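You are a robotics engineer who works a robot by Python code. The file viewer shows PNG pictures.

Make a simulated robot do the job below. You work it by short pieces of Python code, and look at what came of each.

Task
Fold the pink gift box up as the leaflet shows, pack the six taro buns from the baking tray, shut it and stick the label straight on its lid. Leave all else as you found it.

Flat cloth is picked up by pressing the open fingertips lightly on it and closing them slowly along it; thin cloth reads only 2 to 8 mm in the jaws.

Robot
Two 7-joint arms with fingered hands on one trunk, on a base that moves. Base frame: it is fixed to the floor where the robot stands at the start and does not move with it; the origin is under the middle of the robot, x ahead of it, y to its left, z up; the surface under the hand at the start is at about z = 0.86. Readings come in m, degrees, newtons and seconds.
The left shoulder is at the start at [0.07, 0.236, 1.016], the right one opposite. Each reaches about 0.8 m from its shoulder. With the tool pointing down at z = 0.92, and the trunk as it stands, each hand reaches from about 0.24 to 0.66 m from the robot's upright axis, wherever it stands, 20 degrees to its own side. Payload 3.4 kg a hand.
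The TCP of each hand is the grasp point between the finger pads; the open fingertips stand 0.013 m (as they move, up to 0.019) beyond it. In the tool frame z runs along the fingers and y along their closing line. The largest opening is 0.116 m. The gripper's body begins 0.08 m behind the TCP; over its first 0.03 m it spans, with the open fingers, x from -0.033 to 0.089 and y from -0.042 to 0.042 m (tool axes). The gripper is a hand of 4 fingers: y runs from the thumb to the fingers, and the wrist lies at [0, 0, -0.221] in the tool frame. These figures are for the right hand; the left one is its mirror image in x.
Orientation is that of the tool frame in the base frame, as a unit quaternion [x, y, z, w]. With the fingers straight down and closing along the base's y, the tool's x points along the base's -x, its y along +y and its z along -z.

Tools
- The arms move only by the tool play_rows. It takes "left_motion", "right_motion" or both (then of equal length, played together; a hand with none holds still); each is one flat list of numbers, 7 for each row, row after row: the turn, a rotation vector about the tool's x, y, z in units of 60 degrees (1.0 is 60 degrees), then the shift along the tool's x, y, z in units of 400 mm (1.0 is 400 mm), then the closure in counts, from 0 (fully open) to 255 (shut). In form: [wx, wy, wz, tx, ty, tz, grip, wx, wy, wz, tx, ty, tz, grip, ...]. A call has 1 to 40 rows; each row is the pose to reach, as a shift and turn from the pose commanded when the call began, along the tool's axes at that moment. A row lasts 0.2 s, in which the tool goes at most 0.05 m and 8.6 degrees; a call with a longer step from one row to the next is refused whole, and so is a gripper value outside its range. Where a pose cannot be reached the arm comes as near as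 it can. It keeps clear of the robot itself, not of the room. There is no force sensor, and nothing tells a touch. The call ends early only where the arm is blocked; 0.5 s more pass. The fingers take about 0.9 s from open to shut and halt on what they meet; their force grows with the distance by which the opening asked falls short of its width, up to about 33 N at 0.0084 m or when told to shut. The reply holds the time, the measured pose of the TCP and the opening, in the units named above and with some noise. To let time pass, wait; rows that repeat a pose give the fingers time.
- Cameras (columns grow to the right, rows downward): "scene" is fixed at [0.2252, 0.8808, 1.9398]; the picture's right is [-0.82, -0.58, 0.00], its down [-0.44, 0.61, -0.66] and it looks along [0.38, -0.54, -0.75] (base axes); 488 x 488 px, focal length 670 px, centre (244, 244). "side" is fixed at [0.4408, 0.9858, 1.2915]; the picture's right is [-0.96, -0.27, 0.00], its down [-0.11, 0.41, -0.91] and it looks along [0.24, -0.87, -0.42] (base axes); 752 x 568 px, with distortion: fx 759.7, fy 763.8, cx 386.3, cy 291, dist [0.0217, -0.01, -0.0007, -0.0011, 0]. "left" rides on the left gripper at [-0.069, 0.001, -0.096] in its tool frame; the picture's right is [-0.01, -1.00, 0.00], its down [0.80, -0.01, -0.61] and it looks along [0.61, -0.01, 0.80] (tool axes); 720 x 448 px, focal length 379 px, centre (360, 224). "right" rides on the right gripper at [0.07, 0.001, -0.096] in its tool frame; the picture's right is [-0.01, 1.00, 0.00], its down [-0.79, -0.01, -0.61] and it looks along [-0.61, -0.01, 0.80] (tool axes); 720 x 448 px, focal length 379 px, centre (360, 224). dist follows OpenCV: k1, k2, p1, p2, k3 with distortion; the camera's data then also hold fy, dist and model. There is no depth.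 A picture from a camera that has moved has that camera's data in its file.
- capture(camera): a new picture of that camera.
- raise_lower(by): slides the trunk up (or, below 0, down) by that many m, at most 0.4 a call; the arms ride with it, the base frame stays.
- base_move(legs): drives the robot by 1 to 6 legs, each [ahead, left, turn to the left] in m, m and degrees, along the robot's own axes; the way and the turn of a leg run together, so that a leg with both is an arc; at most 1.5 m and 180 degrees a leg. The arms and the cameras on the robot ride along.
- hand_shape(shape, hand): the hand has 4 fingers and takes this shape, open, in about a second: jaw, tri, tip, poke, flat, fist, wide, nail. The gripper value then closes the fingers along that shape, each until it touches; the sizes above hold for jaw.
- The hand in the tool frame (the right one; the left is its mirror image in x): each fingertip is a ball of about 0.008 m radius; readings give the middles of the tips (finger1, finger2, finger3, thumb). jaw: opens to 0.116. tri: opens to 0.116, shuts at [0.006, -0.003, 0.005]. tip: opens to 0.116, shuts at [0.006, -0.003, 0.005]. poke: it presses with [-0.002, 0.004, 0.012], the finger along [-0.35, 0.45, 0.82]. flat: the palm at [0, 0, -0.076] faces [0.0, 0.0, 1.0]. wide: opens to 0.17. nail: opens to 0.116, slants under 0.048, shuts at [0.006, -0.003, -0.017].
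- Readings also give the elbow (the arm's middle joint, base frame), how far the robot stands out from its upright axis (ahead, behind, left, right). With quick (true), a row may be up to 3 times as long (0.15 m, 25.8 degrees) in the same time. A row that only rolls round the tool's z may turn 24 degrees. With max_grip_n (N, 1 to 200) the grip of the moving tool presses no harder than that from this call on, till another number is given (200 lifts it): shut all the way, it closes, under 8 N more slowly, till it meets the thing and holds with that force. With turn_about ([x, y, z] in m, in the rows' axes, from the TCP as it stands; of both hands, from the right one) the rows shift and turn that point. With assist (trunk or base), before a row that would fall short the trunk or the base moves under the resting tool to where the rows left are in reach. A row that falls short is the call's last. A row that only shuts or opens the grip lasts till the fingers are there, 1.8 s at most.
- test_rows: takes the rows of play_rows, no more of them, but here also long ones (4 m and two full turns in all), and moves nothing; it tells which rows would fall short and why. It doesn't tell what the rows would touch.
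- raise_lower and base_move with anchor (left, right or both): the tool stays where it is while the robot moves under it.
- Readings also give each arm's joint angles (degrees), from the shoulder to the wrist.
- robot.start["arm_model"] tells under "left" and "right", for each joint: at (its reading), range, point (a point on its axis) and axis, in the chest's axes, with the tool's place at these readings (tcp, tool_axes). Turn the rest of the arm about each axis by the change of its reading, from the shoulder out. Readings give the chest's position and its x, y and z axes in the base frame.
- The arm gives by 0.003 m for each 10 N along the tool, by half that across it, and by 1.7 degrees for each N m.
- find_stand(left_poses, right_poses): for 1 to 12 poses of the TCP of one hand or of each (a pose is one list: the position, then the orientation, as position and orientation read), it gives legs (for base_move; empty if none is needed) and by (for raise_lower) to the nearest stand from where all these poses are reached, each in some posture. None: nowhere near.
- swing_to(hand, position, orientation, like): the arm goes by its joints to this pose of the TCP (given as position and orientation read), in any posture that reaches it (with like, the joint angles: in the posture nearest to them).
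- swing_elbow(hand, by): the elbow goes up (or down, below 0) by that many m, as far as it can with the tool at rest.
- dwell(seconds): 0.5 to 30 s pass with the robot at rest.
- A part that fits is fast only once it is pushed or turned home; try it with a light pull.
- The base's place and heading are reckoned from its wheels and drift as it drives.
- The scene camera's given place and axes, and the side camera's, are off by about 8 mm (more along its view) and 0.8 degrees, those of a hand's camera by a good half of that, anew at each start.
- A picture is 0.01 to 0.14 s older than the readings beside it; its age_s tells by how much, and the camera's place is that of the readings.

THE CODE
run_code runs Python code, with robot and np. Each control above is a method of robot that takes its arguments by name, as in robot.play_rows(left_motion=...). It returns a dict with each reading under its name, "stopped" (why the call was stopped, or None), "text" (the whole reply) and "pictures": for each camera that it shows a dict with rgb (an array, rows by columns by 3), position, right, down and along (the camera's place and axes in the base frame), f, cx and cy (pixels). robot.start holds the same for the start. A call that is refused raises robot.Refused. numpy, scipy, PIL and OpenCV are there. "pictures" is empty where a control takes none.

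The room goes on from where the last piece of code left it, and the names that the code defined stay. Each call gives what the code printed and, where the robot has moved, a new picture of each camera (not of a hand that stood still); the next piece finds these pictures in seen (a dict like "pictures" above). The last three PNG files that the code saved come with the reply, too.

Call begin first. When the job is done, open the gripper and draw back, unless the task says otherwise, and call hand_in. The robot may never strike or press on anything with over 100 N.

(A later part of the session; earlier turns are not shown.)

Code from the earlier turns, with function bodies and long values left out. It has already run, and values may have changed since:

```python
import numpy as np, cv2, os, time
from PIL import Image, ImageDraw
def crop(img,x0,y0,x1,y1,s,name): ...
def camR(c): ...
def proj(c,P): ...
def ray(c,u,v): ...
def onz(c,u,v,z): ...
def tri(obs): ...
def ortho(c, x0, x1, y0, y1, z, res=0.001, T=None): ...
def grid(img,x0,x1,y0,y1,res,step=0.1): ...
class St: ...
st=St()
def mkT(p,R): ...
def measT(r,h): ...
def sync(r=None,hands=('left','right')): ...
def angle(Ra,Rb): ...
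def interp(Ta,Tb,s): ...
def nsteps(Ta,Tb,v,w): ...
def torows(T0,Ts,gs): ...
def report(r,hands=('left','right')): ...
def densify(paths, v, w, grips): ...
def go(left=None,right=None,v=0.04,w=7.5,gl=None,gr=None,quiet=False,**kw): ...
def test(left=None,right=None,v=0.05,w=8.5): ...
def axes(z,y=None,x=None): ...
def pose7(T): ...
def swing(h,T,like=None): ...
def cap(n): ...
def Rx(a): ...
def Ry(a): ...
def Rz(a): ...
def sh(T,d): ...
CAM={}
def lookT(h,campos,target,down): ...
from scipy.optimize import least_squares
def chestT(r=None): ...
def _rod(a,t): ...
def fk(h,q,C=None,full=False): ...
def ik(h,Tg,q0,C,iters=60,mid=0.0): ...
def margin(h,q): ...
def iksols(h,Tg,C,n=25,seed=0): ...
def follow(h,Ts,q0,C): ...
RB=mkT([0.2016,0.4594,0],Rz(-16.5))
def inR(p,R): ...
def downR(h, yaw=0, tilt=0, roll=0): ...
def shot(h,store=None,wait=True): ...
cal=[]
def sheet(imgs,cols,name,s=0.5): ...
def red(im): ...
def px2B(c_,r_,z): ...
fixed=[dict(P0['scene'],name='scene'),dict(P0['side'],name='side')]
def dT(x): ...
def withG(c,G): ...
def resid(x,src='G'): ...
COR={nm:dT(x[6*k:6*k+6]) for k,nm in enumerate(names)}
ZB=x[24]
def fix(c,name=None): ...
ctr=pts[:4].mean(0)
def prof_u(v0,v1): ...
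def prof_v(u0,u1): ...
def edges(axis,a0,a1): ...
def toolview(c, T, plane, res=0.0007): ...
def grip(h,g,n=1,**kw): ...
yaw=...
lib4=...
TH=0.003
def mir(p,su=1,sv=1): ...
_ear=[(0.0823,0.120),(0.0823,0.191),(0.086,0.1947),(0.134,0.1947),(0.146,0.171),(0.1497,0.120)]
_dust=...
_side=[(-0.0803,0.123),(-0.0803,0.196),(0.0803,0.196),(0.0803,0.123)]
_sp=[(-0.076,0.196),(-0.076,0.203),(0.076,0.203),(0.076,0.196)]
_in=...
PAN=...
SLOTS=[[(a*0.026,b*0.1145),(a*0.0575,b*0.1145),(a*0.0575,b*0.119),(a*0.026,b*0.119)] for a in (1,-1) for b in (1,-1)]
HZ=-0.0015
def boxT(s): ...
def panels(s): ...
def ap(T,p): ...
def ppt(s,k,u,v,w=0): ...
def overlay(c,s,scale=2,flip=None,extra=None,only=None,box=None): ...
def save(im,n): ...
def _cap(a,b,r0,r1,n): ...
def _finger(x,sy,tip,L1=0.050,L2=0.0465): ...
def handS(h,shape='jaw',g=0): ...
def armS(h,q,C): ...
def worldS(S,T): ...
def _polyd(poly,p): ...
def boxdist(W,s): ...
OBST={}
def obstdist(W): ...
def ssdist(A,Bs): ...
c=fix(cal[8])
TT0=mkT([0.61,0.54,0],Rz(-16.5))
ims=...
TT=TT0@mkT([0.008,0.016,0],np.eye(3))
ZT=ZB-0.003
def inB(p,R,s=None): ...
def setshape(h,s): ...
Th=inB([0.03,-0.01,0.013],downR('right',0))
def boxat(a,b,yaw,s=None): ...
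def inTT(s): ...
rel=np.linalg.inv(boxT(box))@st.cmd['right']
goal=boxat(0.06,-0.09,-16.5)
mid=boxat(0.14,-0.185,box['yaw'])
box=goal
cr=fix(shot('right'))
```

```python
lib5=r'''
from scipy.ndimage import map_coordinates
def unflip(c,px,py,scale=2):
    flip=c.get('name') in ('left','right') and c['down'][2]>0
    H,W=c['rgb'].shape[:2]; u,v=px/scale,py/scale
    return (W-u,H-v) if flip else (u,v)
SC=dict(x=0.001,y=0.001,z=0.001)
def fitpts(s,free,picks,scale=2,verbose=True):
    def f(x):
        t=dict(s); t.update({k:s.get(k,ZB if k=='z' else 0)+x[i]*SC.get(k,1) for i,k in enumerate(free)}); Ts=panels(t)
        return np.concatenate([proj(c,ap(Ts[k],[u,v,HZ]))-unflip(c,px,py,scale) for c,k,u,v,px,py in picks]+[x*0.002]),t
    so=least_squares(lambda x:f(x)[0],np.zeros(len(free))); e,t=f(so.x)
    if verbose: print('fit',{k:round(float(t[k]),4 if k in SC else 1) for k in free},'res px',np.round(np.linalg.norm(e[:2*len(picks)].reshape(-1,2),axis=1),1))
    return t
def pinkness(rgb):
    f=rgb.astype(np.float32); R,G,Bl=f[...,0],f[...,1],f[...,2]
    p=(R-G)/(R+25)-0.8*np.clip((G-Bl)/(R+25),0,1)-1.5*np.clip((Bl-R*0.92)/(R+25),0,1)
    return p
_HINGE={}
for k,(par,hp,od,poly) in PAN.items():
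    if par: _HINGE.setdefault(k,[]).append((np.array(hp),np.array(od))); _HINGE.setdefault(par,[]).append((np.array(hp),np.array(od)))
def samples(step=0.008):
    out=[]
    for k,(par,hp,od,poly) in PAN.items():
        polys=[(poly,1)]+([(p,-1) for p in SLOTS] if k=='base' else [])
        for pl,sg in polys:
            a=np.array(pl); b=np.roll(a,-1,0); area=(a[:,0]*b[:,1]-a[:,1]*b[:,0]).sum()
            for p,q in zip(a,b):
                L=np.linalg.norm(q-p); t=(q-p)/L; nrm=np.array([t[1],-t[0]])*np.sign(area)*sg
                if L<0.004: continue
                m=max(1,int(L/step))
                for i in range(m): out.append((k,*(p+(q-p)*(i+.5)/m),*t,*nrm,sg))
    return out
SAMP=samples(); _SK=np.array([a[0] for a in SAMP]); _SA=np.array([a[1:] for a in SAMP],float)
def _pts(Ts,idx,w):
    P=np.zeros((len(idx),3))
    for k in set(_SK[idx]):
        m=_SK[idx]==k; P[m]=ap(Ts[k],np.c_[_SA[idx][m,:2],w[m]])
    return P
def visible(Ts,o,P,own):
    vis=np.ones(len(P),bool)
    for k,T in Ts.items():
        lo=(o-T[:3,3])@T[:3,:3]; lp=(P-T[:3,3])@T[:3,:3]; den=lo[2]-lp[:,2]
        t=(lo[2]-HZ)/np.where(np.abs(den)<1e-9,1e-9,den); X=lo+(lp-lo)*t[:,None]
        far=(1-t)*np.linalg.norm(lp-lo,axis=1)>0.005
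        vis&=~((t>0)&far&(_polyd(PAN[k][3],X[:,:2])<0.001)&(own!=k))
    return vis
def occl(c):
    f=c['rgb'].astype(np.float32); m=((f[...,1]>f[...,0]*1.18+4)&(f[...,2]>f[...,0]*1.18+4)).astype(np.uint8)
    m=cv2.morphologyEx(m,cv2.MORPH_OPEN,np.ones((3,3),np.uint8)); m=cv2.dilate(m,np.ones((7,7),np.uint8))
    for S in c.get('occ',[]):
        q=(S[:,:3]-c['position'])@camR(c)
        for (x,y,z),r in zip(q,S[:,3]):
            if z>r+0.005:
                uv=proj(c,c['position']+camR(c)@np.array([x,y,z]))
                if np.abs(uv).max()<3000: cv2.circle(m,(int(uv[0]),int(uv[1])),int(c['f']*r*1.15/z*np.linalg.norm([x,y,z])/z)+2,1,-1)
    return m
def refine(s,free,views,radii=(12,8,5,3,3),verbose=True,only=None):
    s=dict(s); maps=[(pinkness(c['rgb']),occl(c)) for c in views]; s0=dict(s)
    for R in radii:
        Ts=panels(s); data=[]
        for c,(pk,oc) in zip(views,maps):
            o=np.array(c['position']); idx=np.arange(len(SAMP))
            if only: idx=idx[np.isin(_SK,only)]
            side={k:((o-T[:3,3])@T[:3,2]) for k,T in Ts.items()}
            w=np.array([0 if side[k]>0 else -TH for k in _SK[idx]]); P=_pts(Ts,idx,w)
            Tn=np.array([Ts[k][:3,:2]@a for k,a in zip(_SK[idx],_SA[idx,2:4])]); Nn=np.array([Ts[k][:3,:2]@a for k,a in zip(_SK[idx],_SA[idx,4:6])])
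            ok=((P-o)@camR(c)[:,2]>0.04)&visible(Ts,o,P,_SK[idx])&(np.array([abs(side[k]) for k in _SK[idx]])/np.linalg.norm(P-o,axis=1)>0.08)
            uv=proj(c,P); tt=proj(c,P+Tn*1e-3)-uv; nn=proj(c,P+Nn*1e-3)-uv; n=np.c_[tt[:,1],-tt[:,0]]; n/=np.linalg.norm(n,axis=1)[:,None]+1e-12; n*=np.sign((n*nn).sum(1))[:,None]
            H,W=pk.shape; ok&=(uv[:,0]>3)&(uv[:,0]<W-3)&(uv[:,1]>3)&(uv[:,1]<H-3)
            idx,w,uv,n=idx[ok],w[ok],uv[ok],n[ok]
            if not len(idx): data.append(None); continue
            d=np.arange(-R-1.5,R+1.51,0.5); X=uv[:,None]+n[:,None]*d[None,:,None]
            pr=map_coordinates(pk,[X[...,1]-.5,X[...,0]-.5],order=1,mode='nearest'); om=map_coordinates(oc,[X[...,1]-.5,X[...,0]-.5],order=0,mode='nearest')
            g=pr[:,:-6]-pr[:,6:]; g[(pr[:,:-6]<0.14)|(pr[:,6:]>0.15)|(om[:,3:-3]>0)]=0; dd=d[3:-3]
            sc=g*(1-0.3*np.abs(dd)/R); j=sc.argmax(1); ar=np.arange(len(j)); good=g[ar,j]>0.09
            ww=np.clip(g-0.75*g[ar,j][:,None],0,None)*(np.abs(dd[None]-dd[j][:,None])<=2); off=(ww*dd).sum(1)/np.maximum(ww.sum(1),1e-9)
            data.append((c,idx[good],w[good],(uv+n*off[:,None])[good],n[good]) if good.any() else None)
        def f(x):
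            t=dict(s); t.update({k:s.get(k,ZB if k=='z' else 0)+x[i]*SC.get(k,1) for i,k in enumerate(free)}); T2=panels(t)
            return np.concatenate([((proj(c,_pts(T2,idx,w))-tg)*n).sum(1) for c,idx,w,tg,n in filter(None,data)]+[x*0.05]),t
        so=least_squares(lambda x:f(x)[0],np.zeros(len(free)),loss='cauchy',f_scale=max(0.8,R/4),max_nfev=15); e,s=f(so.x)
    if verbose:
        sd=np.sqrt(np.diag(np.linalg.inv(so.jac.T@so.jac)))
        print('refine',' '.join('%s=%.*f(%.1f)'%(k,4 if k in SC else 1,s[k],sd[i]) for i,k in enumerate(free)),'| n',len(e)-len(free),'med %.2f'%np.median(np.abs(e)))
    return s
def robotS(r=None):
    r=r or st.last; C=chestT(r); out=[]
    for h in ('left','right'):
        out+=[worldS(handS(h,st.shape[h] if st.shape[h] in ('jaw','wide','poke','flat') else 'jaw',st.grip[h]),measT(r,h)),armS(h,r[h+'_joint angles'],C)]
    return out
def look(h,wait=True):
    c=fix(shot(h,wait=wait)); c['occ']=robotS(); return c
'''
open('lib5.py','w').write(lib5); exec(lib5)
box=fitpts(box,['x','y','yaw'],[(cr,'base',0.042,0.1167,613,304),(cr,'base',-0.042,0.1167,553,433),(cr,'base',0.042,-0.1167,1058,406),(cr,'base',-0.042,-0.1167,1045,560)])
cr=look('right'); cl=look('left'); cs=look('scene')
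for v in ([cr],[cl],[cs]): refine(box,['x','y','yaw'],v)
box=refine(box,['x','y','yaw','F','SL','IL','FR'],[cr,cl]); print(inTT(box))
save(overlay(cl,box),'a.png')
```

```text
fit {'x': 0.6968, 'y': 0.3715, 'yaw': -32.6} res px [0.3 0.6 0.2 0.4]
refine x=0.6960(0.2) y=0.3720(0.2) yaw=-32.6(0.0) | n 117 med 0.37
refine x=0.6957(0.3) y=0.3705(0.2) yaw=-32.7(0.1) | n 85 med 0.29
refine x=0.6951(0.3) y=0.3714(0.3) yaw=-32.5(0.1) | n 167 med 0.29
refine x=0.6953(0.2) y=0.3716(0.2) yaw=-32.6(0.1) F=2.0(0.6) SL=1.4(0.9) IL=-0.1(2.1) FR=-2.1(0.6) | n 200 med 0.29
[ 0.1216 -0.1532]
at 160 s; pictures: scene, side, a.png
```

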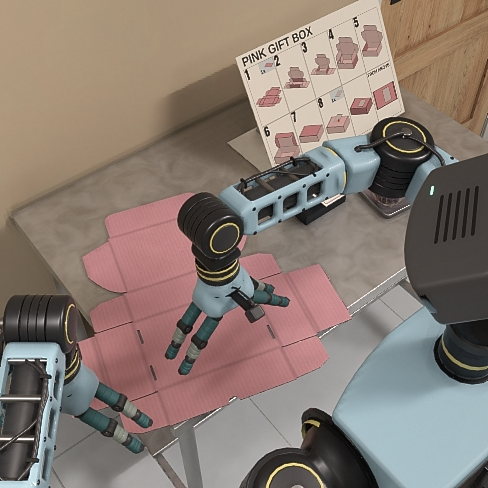

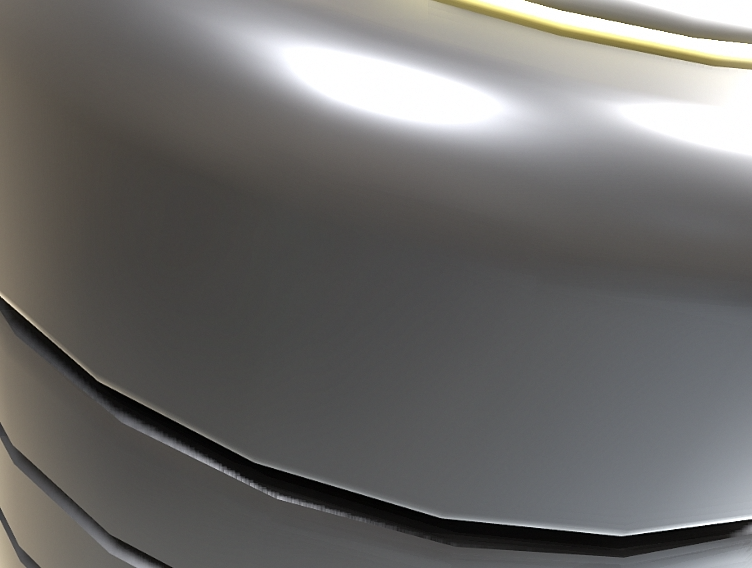

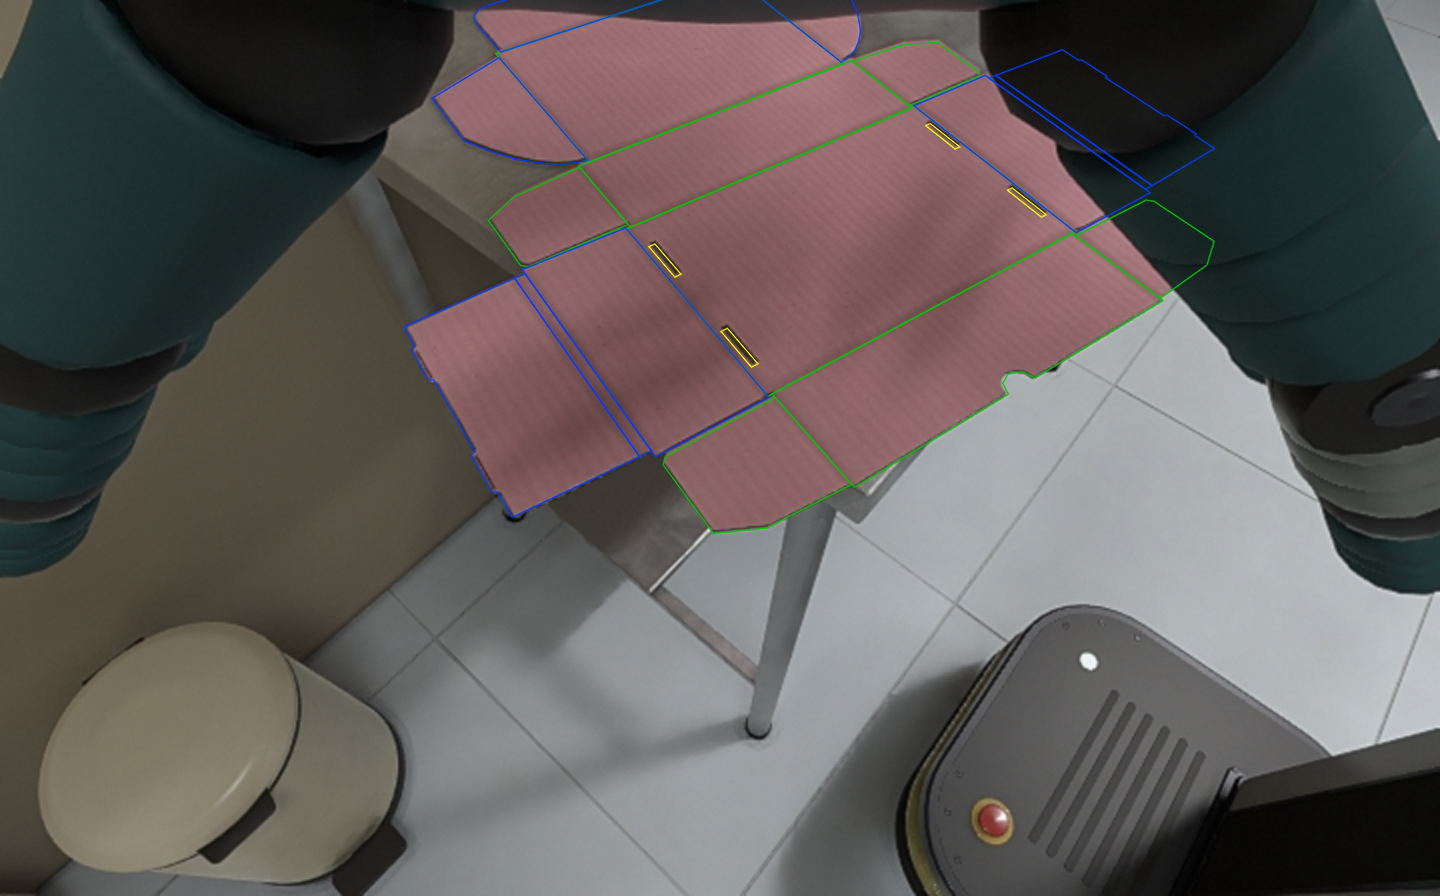

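```python
lib6=r'''
def W_(s,**k): d=dict(s); d.update(k); return d
def check(h,Ts,states,shape='jaw',g=255,q0=None,C=None,ignore=(),tipignore=(),other=None,thr=0.015,show=True):
    if isinstance(states,dict): states=[states]*len(Ts)
    C=chestT() if C is None else C; q0=st.last[h+'_joint angles'] if q0 is None else q0
    Q,E=follow(h,Ts,q0,C); best={}; gs=g if not np.isscalar(g) else [g]*len(Ts)
    for i,(T,s,q) in enumerate(zip(Ts,states,Q)):
        S=handS(h,shape,gs[i]); W=np.vstack([worldS(S,T),armS(h,q,C)]); d=boxdist(W,s)
        if tipignore:
            keep=np.ones(len(W),bool); keep[[14*f+k for f in range(4) for k in (12,13)]]=False; d2=boxdist(W[keep],s)
            for k in tipignore: d[k+'_tip']=d[k]; d[k]=(d2[k][0],int(np.where(keep)[0][d2[k][1]]))
        d.update(obstdist(W))
        if other is not None:
            O=other[i] if isinstance(other,list) else other; d['other']=(ssdist(W,O),-1)
        l=(W[:len(S)+4,:3]-C[:3,3])@C[:3,:3]; d['chest']=(float((np.linalg.norm(np.maximum(np.maximum(np.array([-0.25,-0.17,-0.2])-l,l-np.array([0.13,0.17,0.45])),0),axis=1)-W[:len(S)+4,3]).min()),-1)
        for k,(x,j) in d.items():
            if k not in ignore and (k not in best or x<best[k][0]): best[k]=(x,i,j)
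    def part(j): return '' if j<0 else ('f%d.%d'%(j//14+1,j%14) if j<56 else 'palm' if j<80 else 'wrist' if j<85 else 'plate' if j<87 else 'cam' if j<90 else 'arm')
    if show:
        print(' IKerr %.4f margin %.0f'%(E.max(),min(margin(h,q) for q in Q)),'q0',np.round(Q[0]),'q1',np.round(Q[-1]),'elbowmin %.0f'%Q[:,3].min())
        print('  near:',', '.join('%s %.1f@%d %s'%(k,x*1000,i,part(j)) for k,(x,i,j) in sorted(best.items(),key=lambda a:a[1][0]) if x<thr))
    return Q,E,best
def earpinch(s,ear,r=0.040,v=0.165,tilt=15):
    # tool pose pinching an ear from its end; camera on the side away from the wall's crease
    su=-1 if ear[0]=='F' else 1; sv=1 if ear[1]=='L' else -1; h='left' if sv>0 else 'right'
    rad=np.array([su,0,0.]); out=np.array([0,sv,0.]); t=np.radians(tilt)
    z=-(out*np.cos(t)+rad*np.sin(t)); camside=rad*np.cos(t)-out*np.sin(t)
    R=axes(z,x=camside if h=='right' else -camside)
    return panels(s)[ear]@mkT(np.array([su*(0.0793+r),sv*v,HZ])-z*0.004,R)
def back(T,d): return T@mkT([0,0,-d],np.eye(3))
'''
open('lib6.py','w').write(lib6); exec(lib6)
goal=boxat(0.06,-0.125,-16.5)
sF=[W_(goal,F=a) for a in range(0,121,10)]; sK=[W_(goal,F=90,K=a) for a in range(0,121,10)]
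TF=[earpinch(s,'FL') for s in sF]; TK=[earpinch(s,'KL') for s in sK]
T0=earpinch(box,'FL')
for zc in (1.05,1.15,1.23):
    C=TT@mkT([-0.315,-0.13,zc],np.eye(3)); print('== z',zc)
    for nm,Ts,ss,tip in (('F',[back(T0,0.06),T0]+TF,[box,box]+sF,'FL'),('K',TK,sK,'KL')):
        for q in iksols('left',Ts[0],C,14)[:3]:
            print(nm,end=''); check('left',Ts,ss,q0=q,C=C,tipignore=[tip])
```

```text
== z 1.05
F IKerr 0.0000 margin 4 q0 [ 58.  84. -90.  99.  -1.  76.  61.] q1 [-29. 132. -14. 121.  29.  69. 154.] elbowmin 99
  near: FL_tip -4.0@2 f3.13, IL -2.4@14 f2.6, PL -2.2@14 f2.6, SL -0.3@14 f2.7, FL 3.8@10 f4.11
F IKerr 0.0331 margin 1 q0 [ -9.  66.  -6.  99. -25.  81.  81.] q1 [-28. 130. -14. 121.  26.  68. 157.] elbowmin 99
  near: FL_tip -4.0@2 f3.13, IL -2.4@14 f2.6, PL -2.2@14 f2.6, SL -0.3@14 f2.7, FL 3.8@10 f4.11
F IKerr 0.0000 margin 4 q0 [  73.   84. -106.   99.    1.   76.   59.] q1 [-29. 132. -14. 121.  29.  69. 154.] elbowmin 99
  near: FL_tip -4.0@2 f3.13, IL -2.4@14 f2.6, PL -2.2@14 f2.6, SL -0.3@14 f2.7, FL 3.8@10 f4.11
K IKerr 0.0435 margin 1 q0 [  56.   42.  -63.   52.  -23.   98. -103.] q1 [   7.   25.   12.  111.  -77.   94. -171.] elbowmin 52
  near: KL_tip -4.0@0 f1.13, IL -2.4@12 f3.6, PL -2.2@12 f3.6, SL -0.3@12 f3.7, KL 3.8@12 f1.11
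K IKerr 0.0000 margin 11 q0 [  44.   33.  -31.   52.  133. -104.   87.] q1 [  6.  40.   5. 108. 115. -80.  -5.] elbowmin 52
  near: KL_tip -4.0@0 f1.13, IL -2.4@12 f3.6, PL -2.2@12 f3.6, SL -0.3@12 f3.7, KL 3.8@12 f1.11
K IKerr 0.0435 margin 1 q0 [ 46.  36. -38.  52. -41. 102. -95.] q1 [   7.   25.   12.  111.  -77.   94. -171.] elbowmin 52
  near: KL_tip -4.0@0 f1.13, IL -2.4@12 f3.6, PL -2.2@12 f3.6, SL -0.3@12 f3.7, KL 3.8@12 f1.11
== z 1.15
F IKerr 0.0016 margin 1 q0 [ 53.  71. -98.  82.   2.  79.  47.] q1 [ 104.   78. -146.  110.   -5.   60.  171.] elbowmin 82
  near: FL_tip -4.0@2 f3.13, IL -2.4@14 f2.6, PL -2.2@14 f2.6, SL -0.3@14 f2.7, FL 3.8@10 f4.11
F IKerr 0.0001 margin 5 q0 [  1.  57. -23.  82. -31.  85.  69.] q1 [-57. 128.   0. 110.  27.  65. 145.] elbowmin 82
  near: FL_tip -4.0@2 f3.13, IL -2.4@14 f2.6, PL -2.2@14 f2.6, SL -0.3@14 f2.7, FL 3.8@10 f4.11
F IKerr 0.0000 margin 17 q0 [ -4.  37.   3.  82. 126. -98. -97.] q1 [-16.  46.   3. 110. 122. -86.  33.] elbowmin 82
  near: FL_tip -4.0@2 f3.13, IL -2.4@14 f2.6, PL -2.2@14 f2.6, SL -0.3@14 f2.7, FL 3.8@10 f4.11
== z 1.23
F IKerr 0.0001 margin 2 q0 [ 44.  57. -97.  62.   3.  86.  40.] q1 [ 50.  72. -97.  97. -14.  62. 170.] elbowmin 62
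  near: FL_tip -4.0@2 f3.13, IL -2.4@14 f2.6, PL -2.2@14 f2.6, SL -0.3@14 f2.7, FL 3.8@10 f4.11
F IKerr 0.0001 margin 2 q0 [ 11.  48. -35.  62. -34.  91.  59.] q1 [ 49.  72. -97.  97. -14.  62. 170.] elbowmin 62
  near: FL_tip -4.0@2 f3.13, IL -2.4@14 f2.6, PL -2.2@14 f2.6, SL -0.3@14 f2.7, FL 3.8@10 f4.11
F IKerr 0.0000 margin 13 q0 [   4.   33.   -5.   62.  121. -102. -111.] q1 [-12.  43.  -7.  97. 118. -85.  20.] elbowmin 62
  near: FL_tip -4.0@2 f3.13, IL -2.4@14 f2.6, PL -2.2@14 f2.6, SL -0.3@14 f2.7, FL 3.8@10 f4.11
at 160 s; pictures: none, as the robot has not moved
```

```python
go(left=inR([0.36,0.34,1.16],downR('left',-50,-5)),right=inR([0.36,-0.12,1.16],downR('right',45,0)),quiet=True)
r=robot.base_move(legs=[[0.06,0.08,0]]); st.last=r
r=robot.raise_lower(by=-0.135); st.last=r; sync(); print(r['robot x, y, heading'],r['chest position'])
def upRB():
    global RB
    x_,y_,h_=st.last['robot x, y, heading']; RB=mkT([x_,y_,0],Rz(h_))
upRB()
cr=look('right'); cl=look('left'); cs=look('scene')
for v in ([cr],[cl],[cs]): refine(box,['x','y','yaw'],v)
print(st.last['left_joint angles'],st.last['right_joint angles'])
```

```text
[0.2834, 0.5188, -16.6] [0.2832, 0.52, 1.1079]
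refine x=0.6967(0.5) y=0.3735(0.2) yaw=-32.6(0.1) | n 45 med 0.37
refine x=0.6977(0.6) y=0.3737(0.3) yaw=-32.5(0.2) | n 44 med 0.29
refine x=0.6952(0.4) y=0.3725(0.4) yaw=-32.6(0.1) | n 193 med 0.48
[107.5, 78.7, -82.4, 119.2, 105.1, -114.6, -96.6] [102.2, 43.1, -76.0, 119.6, 109.1, -104.5, -55.1]
at 168 s; pictures: scene, right, left, side
```

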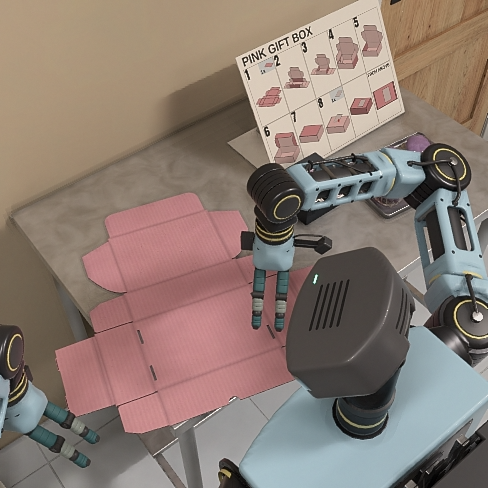

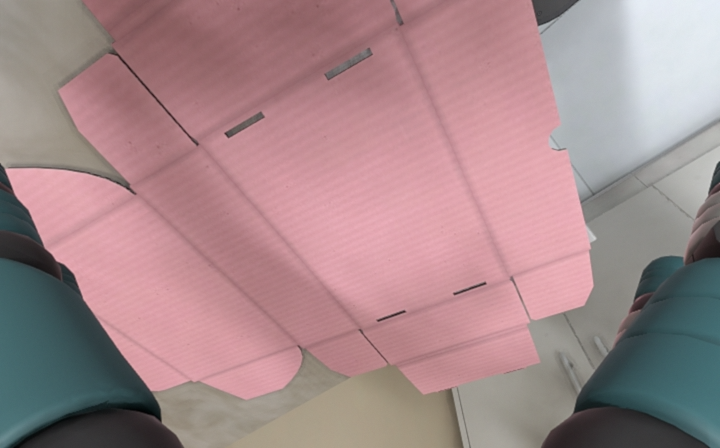

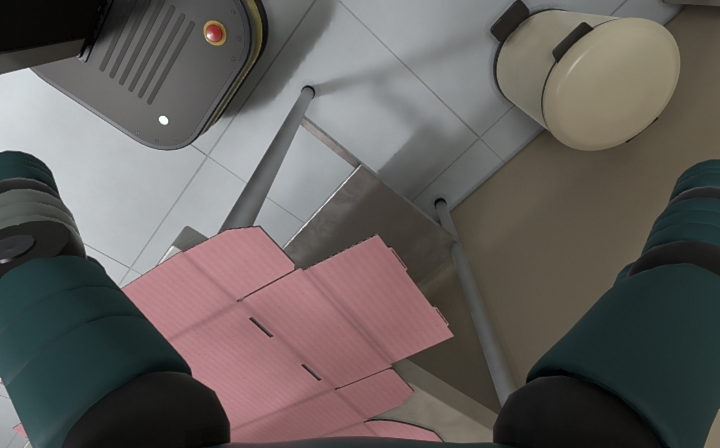

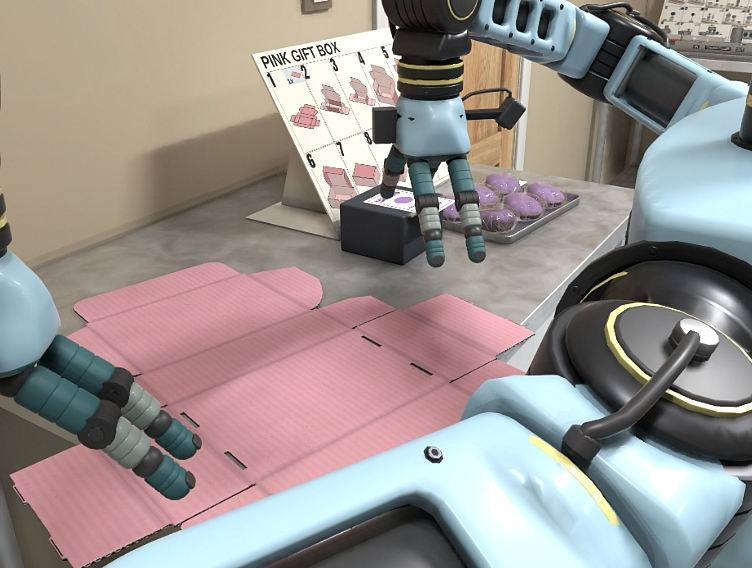

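```python
box=refine(box,['x','y','yaw'],[cr,cl])
DW=mkT([0.0017,0.0015,0],np.eye(3)); TTW=TT.copy(); OBW={k:v for k,v in OBST.items()}
def setDW(D_):
    global DW,TT
    DW=D_; TT=DW@TTW
    for k,(T,lo,hi) in OBW.items(): OBST[k]=(DW@T,lo,hi)
setDW(DW)
def fix(c,name=None):
    name=name or c['name']; G=mkT(c['position'],camR(c)) if 'G' not in c else c['G']
    d=withG(c,(DW if name in ('scene','side') else np.eye(4))@G@COR[name]); d['G']=G; d['name']=name; return d
setshape('left','jaw'); grip('left',150)
T0=earpinch(box,'FL'); pre=back(T0,0.07)
def dens(h,Ts,v=0.02,w=5,start=None):
    prev=st.cmd[h] if start is None else start; out=[]
    for T in Ts:
        k=nsteps(prev,T,v,w); out+=[interp(prev,T,j/k) for j in range(1,k+1)]; prev=T
    return out
path=[sh(back(T0,0.10),[0,0,0.13]),back(T0,0.10),pre]
check('left',dens('left',path),box,g=150)
print(test(left=path+[T0]))
```

```text
refine x=0.6970(0.2) y=0.3736(0.2) yaw=-32.7(0.1) | n 89 med 0.43
 IKerr 0.0001 margin 2 q0 [ 109.   79.  -85.  117.  108. -113.  -97.] q1 [ -5.  40.   7.  88. 129. -98. -91.] elbowmin 83
  near: 
left hand would fall short: row 1 (row 1: joint 5 at its end (1 is at the shoulder); short by 0.013 m and 17.0 degrees; another posture of the arm reaches the last pose; with assist the robot looks for a place from which the rows are in reach)
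left fingertips at the last pose, as now bent (base frame): [[0.67, 0.581, 0.893], [0.706, 0.57, 0.891], [0.704, 0.571, 0.828], [0.668, 0.584, 0.83]]
at 170 s; pictures: scene, left, side
```

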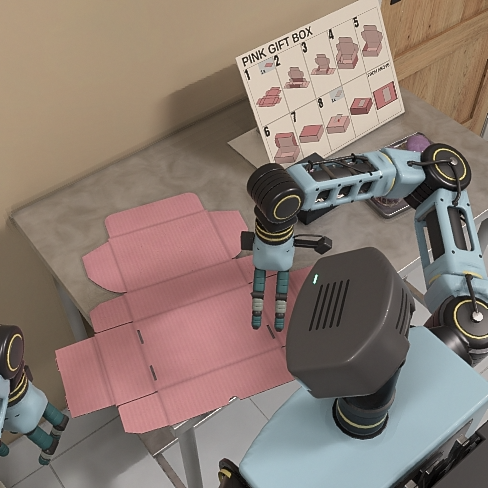

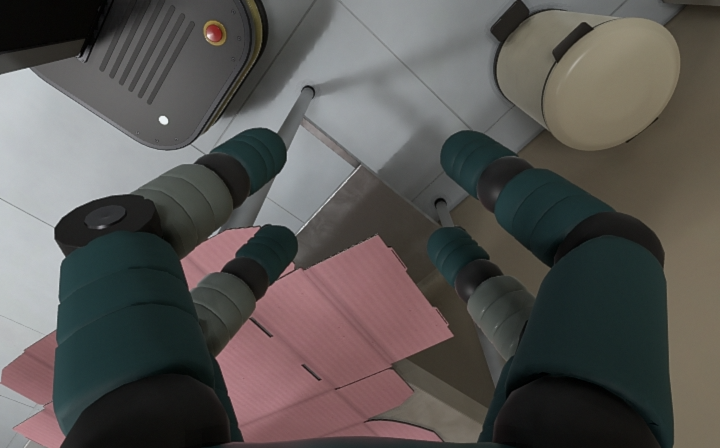

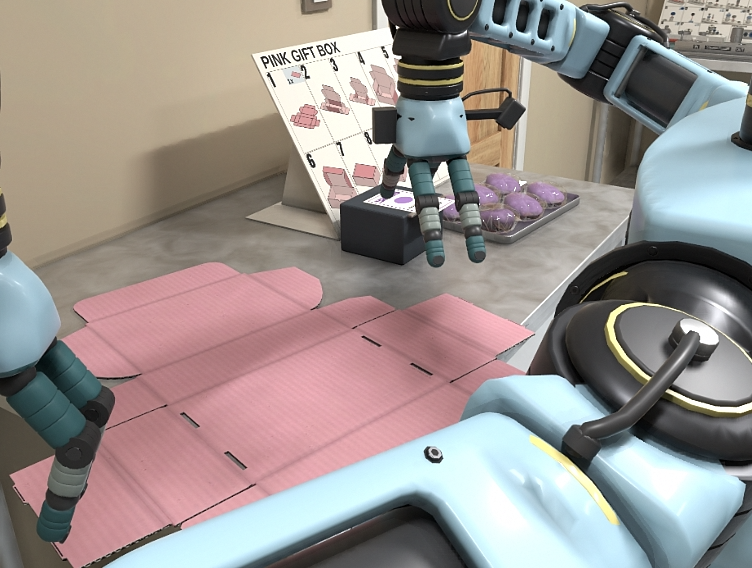

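```python
def shp(h): return st.shape[h] if st.shape[h] in ('jaw','wide','poke','flat') else 'jaw'
def otherS(h):
    S=robotS(); return np.vstack(S[2:] if h=='left' else S[:2])
def swingcheck(h,T,like,s=None,n=20):
    C=chestT(); q1,e=ik(h,T,like,C); q0=np.array(st.last[h+'_joint angles']); best={}; O=otherS(h)
    for t in np.linspace(0,1,n):
        q=q0+(q1-q0)*t; W=np.vstack([worldS(handS(h,shp(h),st.grip[h]),fk(h,q,C)),armS(h,q,C)]); d=boxdist(W,s or box); d.update(obstdist(W)); d['other']=(ssdist(W,O),0)
        for k,(x,j) in d.items():
            if k not in best or x<best[k][0]: best[k]=(x,t)
    o=sorted(best.items(),key=lambda a:a[1][0])[:4]
    print('swing',h,np.round(q1),'e %.4f'%e,', '.join('%s %.0f@%.2f'%(k,x*1000,t) for k,(x,t) in o)); return q1,(o[0][1][0] if e<0.002 else -1)
def sswing(h,T,like,s=None,minc=0.025):
    q1,c=swingcheck(h,T,like,s)
    if c<minc: raise Exception('swing too close')
    return swing(h,T,like=q1)
sswing('left',path[0],[-5,45,7,90,129,-98,-91])
print(test(left=path[1:]+[T0])[:200])
r=go(left=path[1:])
cl=look('left'); save(overlay(cl,box),'a.png')
```

```text
swing left [ -5.  50.  18.  99. 142. -95. -74.] e 0.0000 IL 97@0.95, FL 98@0.68, SL 107@0.84, PL 107@0.84
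left p [0.7178 0.6746 0.9928] err mm [ 0.6 -1.4  0.2] deg 0.2 gap 0.0472 q [-9.7, 58.2, 15.3, 99.9, 148.9, -90.5, -79.7]
every row is in reach
left fingertips at the last pose, as now bent (base frame): [[0.668, 0.581, 0.894], [0.704, 0.57, 0.892], [0.702, 0.571, 0.829], [0.667, 0.583, 0.83]]
left p [0.7061 0.6479 0.8587] err mm [-2.   0.5 -3.6] deg 0.1 gap 0.0472 q [-6.9, 45.6, 2.4, 89.1, 134.9, -93.3, -94.0]
at 176 s; pictures: scene, left, side, a.png
```

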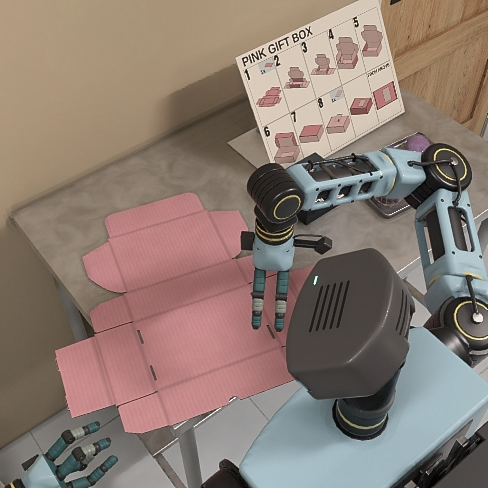

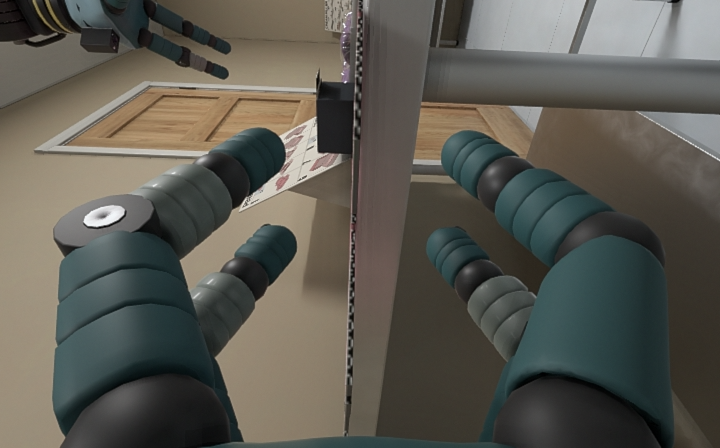

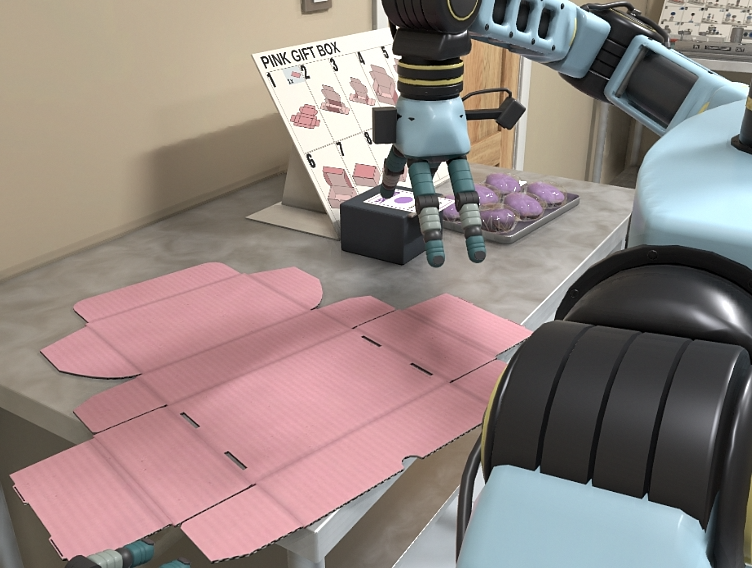

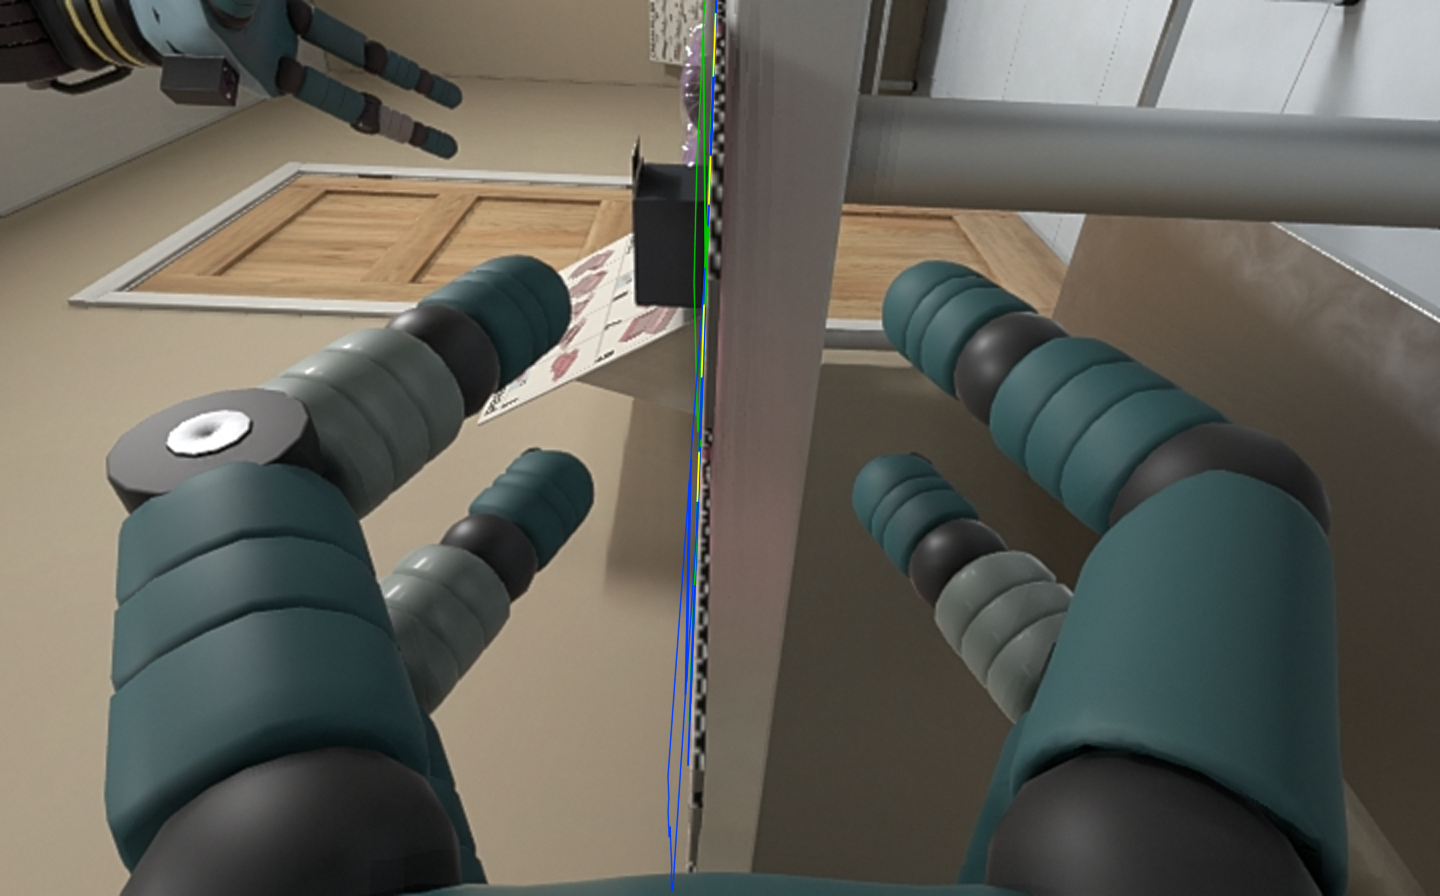

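```python
for k in ('F','SL','IL','FR'): box[k]=0
CR={}
for h,p in (('left',[-0.069,0.001,-0.096]),('right',[0.07,0.001,-0.096])):
    raw=CAM[h]@np.linalg.inv(COR[h]); print(h,np.round(raw[:3,3],4),np.round(raw[:3,:3].T,3).tolist())
    raw[:3,3]=0.4*raw[:3,3]+0.6*np.array(p); CR[h]=raw; CAM[h]=raw@COR[h]
def trueT(h):
    c=cap(h); return mkT(c['position'],camR(c))@np.linalg.inv(CR[h])
def resync(*hs):
    for h in hs:
        T=trueT(h); print('resync',h,np.round((T[:3,3]-st.cmd[h][:3,3])*1000,1),'%.2f'%angle(T[:3,:3],st.cmd[h][:3,:3])); st.cmd[h]=T
def tipdraw(h):
    c=look(h); T=c['G']@np.linalg.inv(CR[h]); im=cv2.resize(c['rgb'],None,fx=2,fy=2,interpolation=cv2.INTER_CUBIC).copy()
    for t in st.last[h+'_fingertips']:
        P=ap(T,t); d=P-c['position']; a=np.cross(d,[0,0,1.]); a/=np.linalg.norm(a); b=np.cross(d,a); b/=np.linalg.norm(b)
        th=np.linspace(0,2*np.pi,40); uv=proj(c,P+0.008*(np.outer(np.cos(th),a)+np.outer(np.sin(th),b)))*2-.5
        cv2.polylines(im,[np.round(uv*16).astype(np.int32)],True,(255,0,0),1,cv2.LINE_AA,4)
    return im[180:640,330:1110]
resync('left')
setshape('right','jaw'); grip('right',150)
sheet([tipdraw('left'),tipdraw('right')],2,'a.png',1)
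```

```text
left [-0.07    0.0015 -0.0943] [[-0.009, -1.0, -0.0], [0.795, -0.007, -0.606], [0.606, -0.006, 0.795]]
right [ 0.0689  0.0016 -0.0965] [[-0.009, 1.0, 0.001], [-0.795, -0.007, -0.606], [-0.606, -0.006, 0.795]]
resync left [-1.4  1.7 -4.1] 0.11
at 180 s; pictures: scene, right, side, a.png
```

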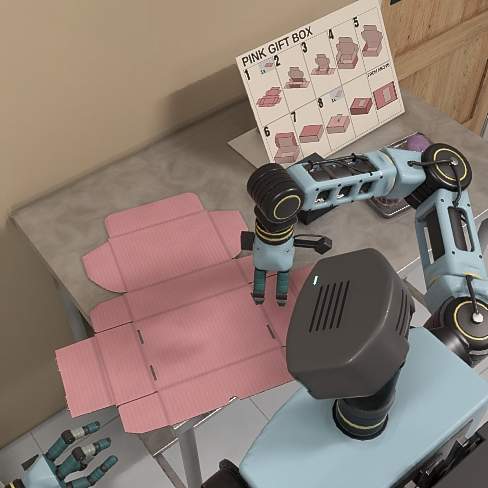

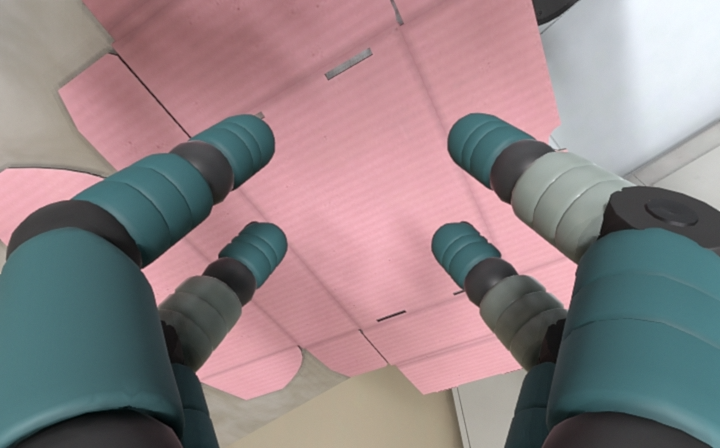

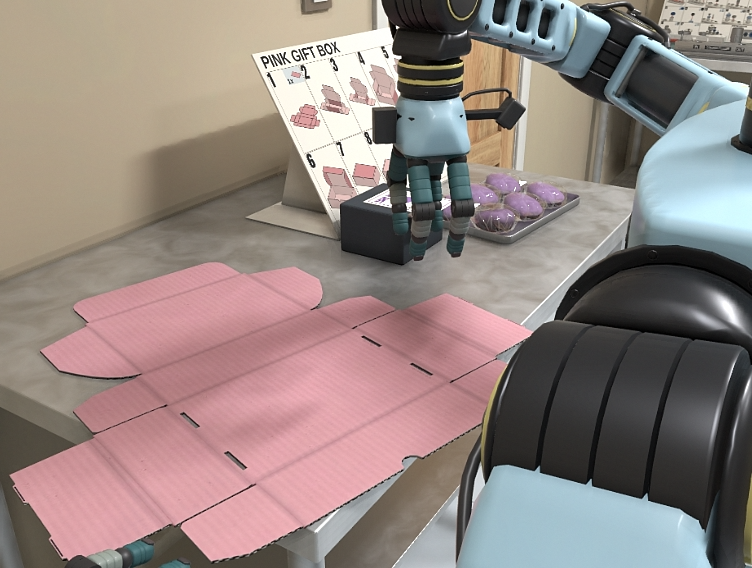

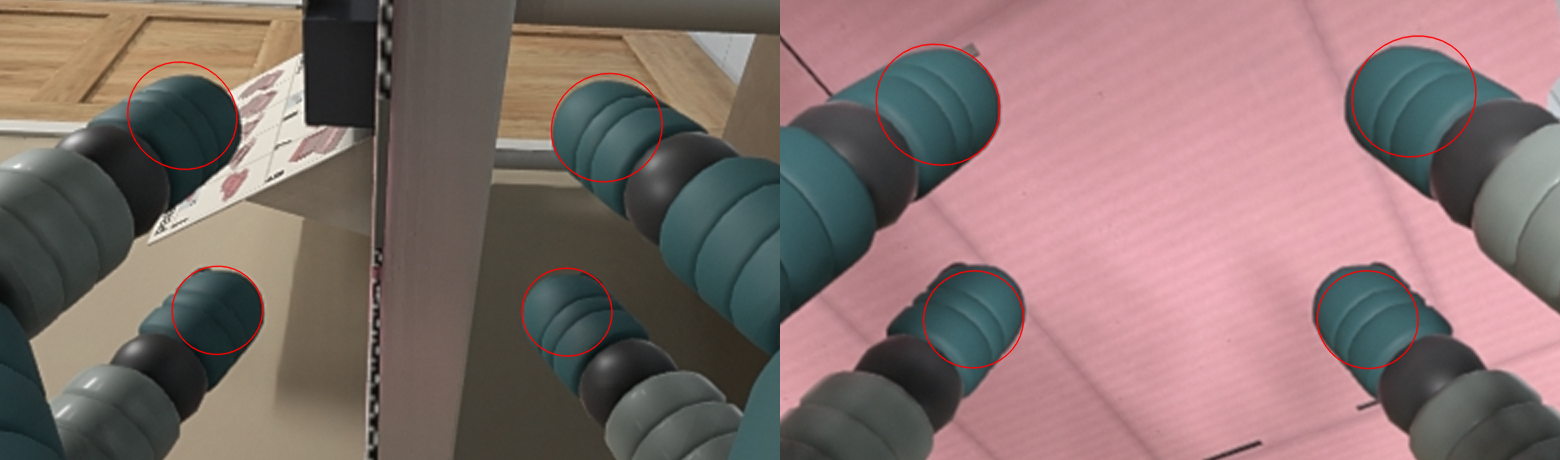

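```python
setshape('right','wide')
T0=earpinch(box,'FL')
check('left',[back(T0,0.04),T0],box,g=150,thr=0.03)
go(left=back(T0,0.04),quiet=True); resync('left')
go(left=T0,v=0.015); resync('left'); go(left=T0,quiet=True)
r=grip('left',255,max_grip_n=25); print(r['left_finger_gap'],r['left_fingertips'])
cr=look('right'); b1=refine(box,['x','y','yaw'],[cr])
goal=boxat(0.06,-0.125,-16.5)
rel=np.linalg.inv(boxT(box))@st.cmd['left']
r=go(left=[sh(interp(boxT(box),boxT(goal),t)@rel,[0,0,0.001]) for t in np.linspace(0,1,18)[1:]],v=0.01,w=2)
go(right=inB([-0.03,-0.10,0.17],downR('right',40,0),goal),quiet=True)
cr=look('right'); cs=look('scene')
box=refine(goal,['x','y','yaw'],[cr,cs],radii=(20,12,8,5,3)); print(inTT(box))
save(overlay(cr,box),'a.png')
```

```text
IKerr 0.0000 margin 23 q0 [ -6.  40.   3.  92. 130. -92. -93.] q1 [ -6.  35.   2.  97. 125. -88. -90.] elbowmin 92
  near: IL 19.0@1 plate, FL 22.4@1 f3.13, table 24.8@1 f3.13, SL 27.9@1 f3.13
resync left [0.5 0.5 0.2] 0.09
left p [0.686  0.5782 0.8636] err mm [-0.9 -2.5  3.3] deg 0.3 gap 0.0472 q [-6.9, 41.0, -2.6, 98.8, 130.4, -83.4, -92.0]
resync left [-1.1 -2.   1.3] 0.12
0.0001 [[-0.019, 0.0058, 0.004], [0.019, 0.0058, 0.0038], [0.0195, -0.0073, 0.0034], [-0.0187, -0.0053, 0.0035]]
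refine x=0.6971(0.5) y=0.3738(0.2) yaw=-32.7(0.1) | n 43 med 0.39
left p [0.5814 0.6126 0.8639] err mm [ 2.9 -1.2  2.6] deg 0.2 gap 0.0001 q [-51.1, 30.6, 21.4, 126.0, 129.2, -72.4, -100.5]
refine x=0.6488(0.2) y=0.4164(0.2) yaw=-16.5(0.1) | n 241 med 0.39
[ 0.0631 -0.1254]
at 193 s; pictures: scene, right, left, side, a.png
```

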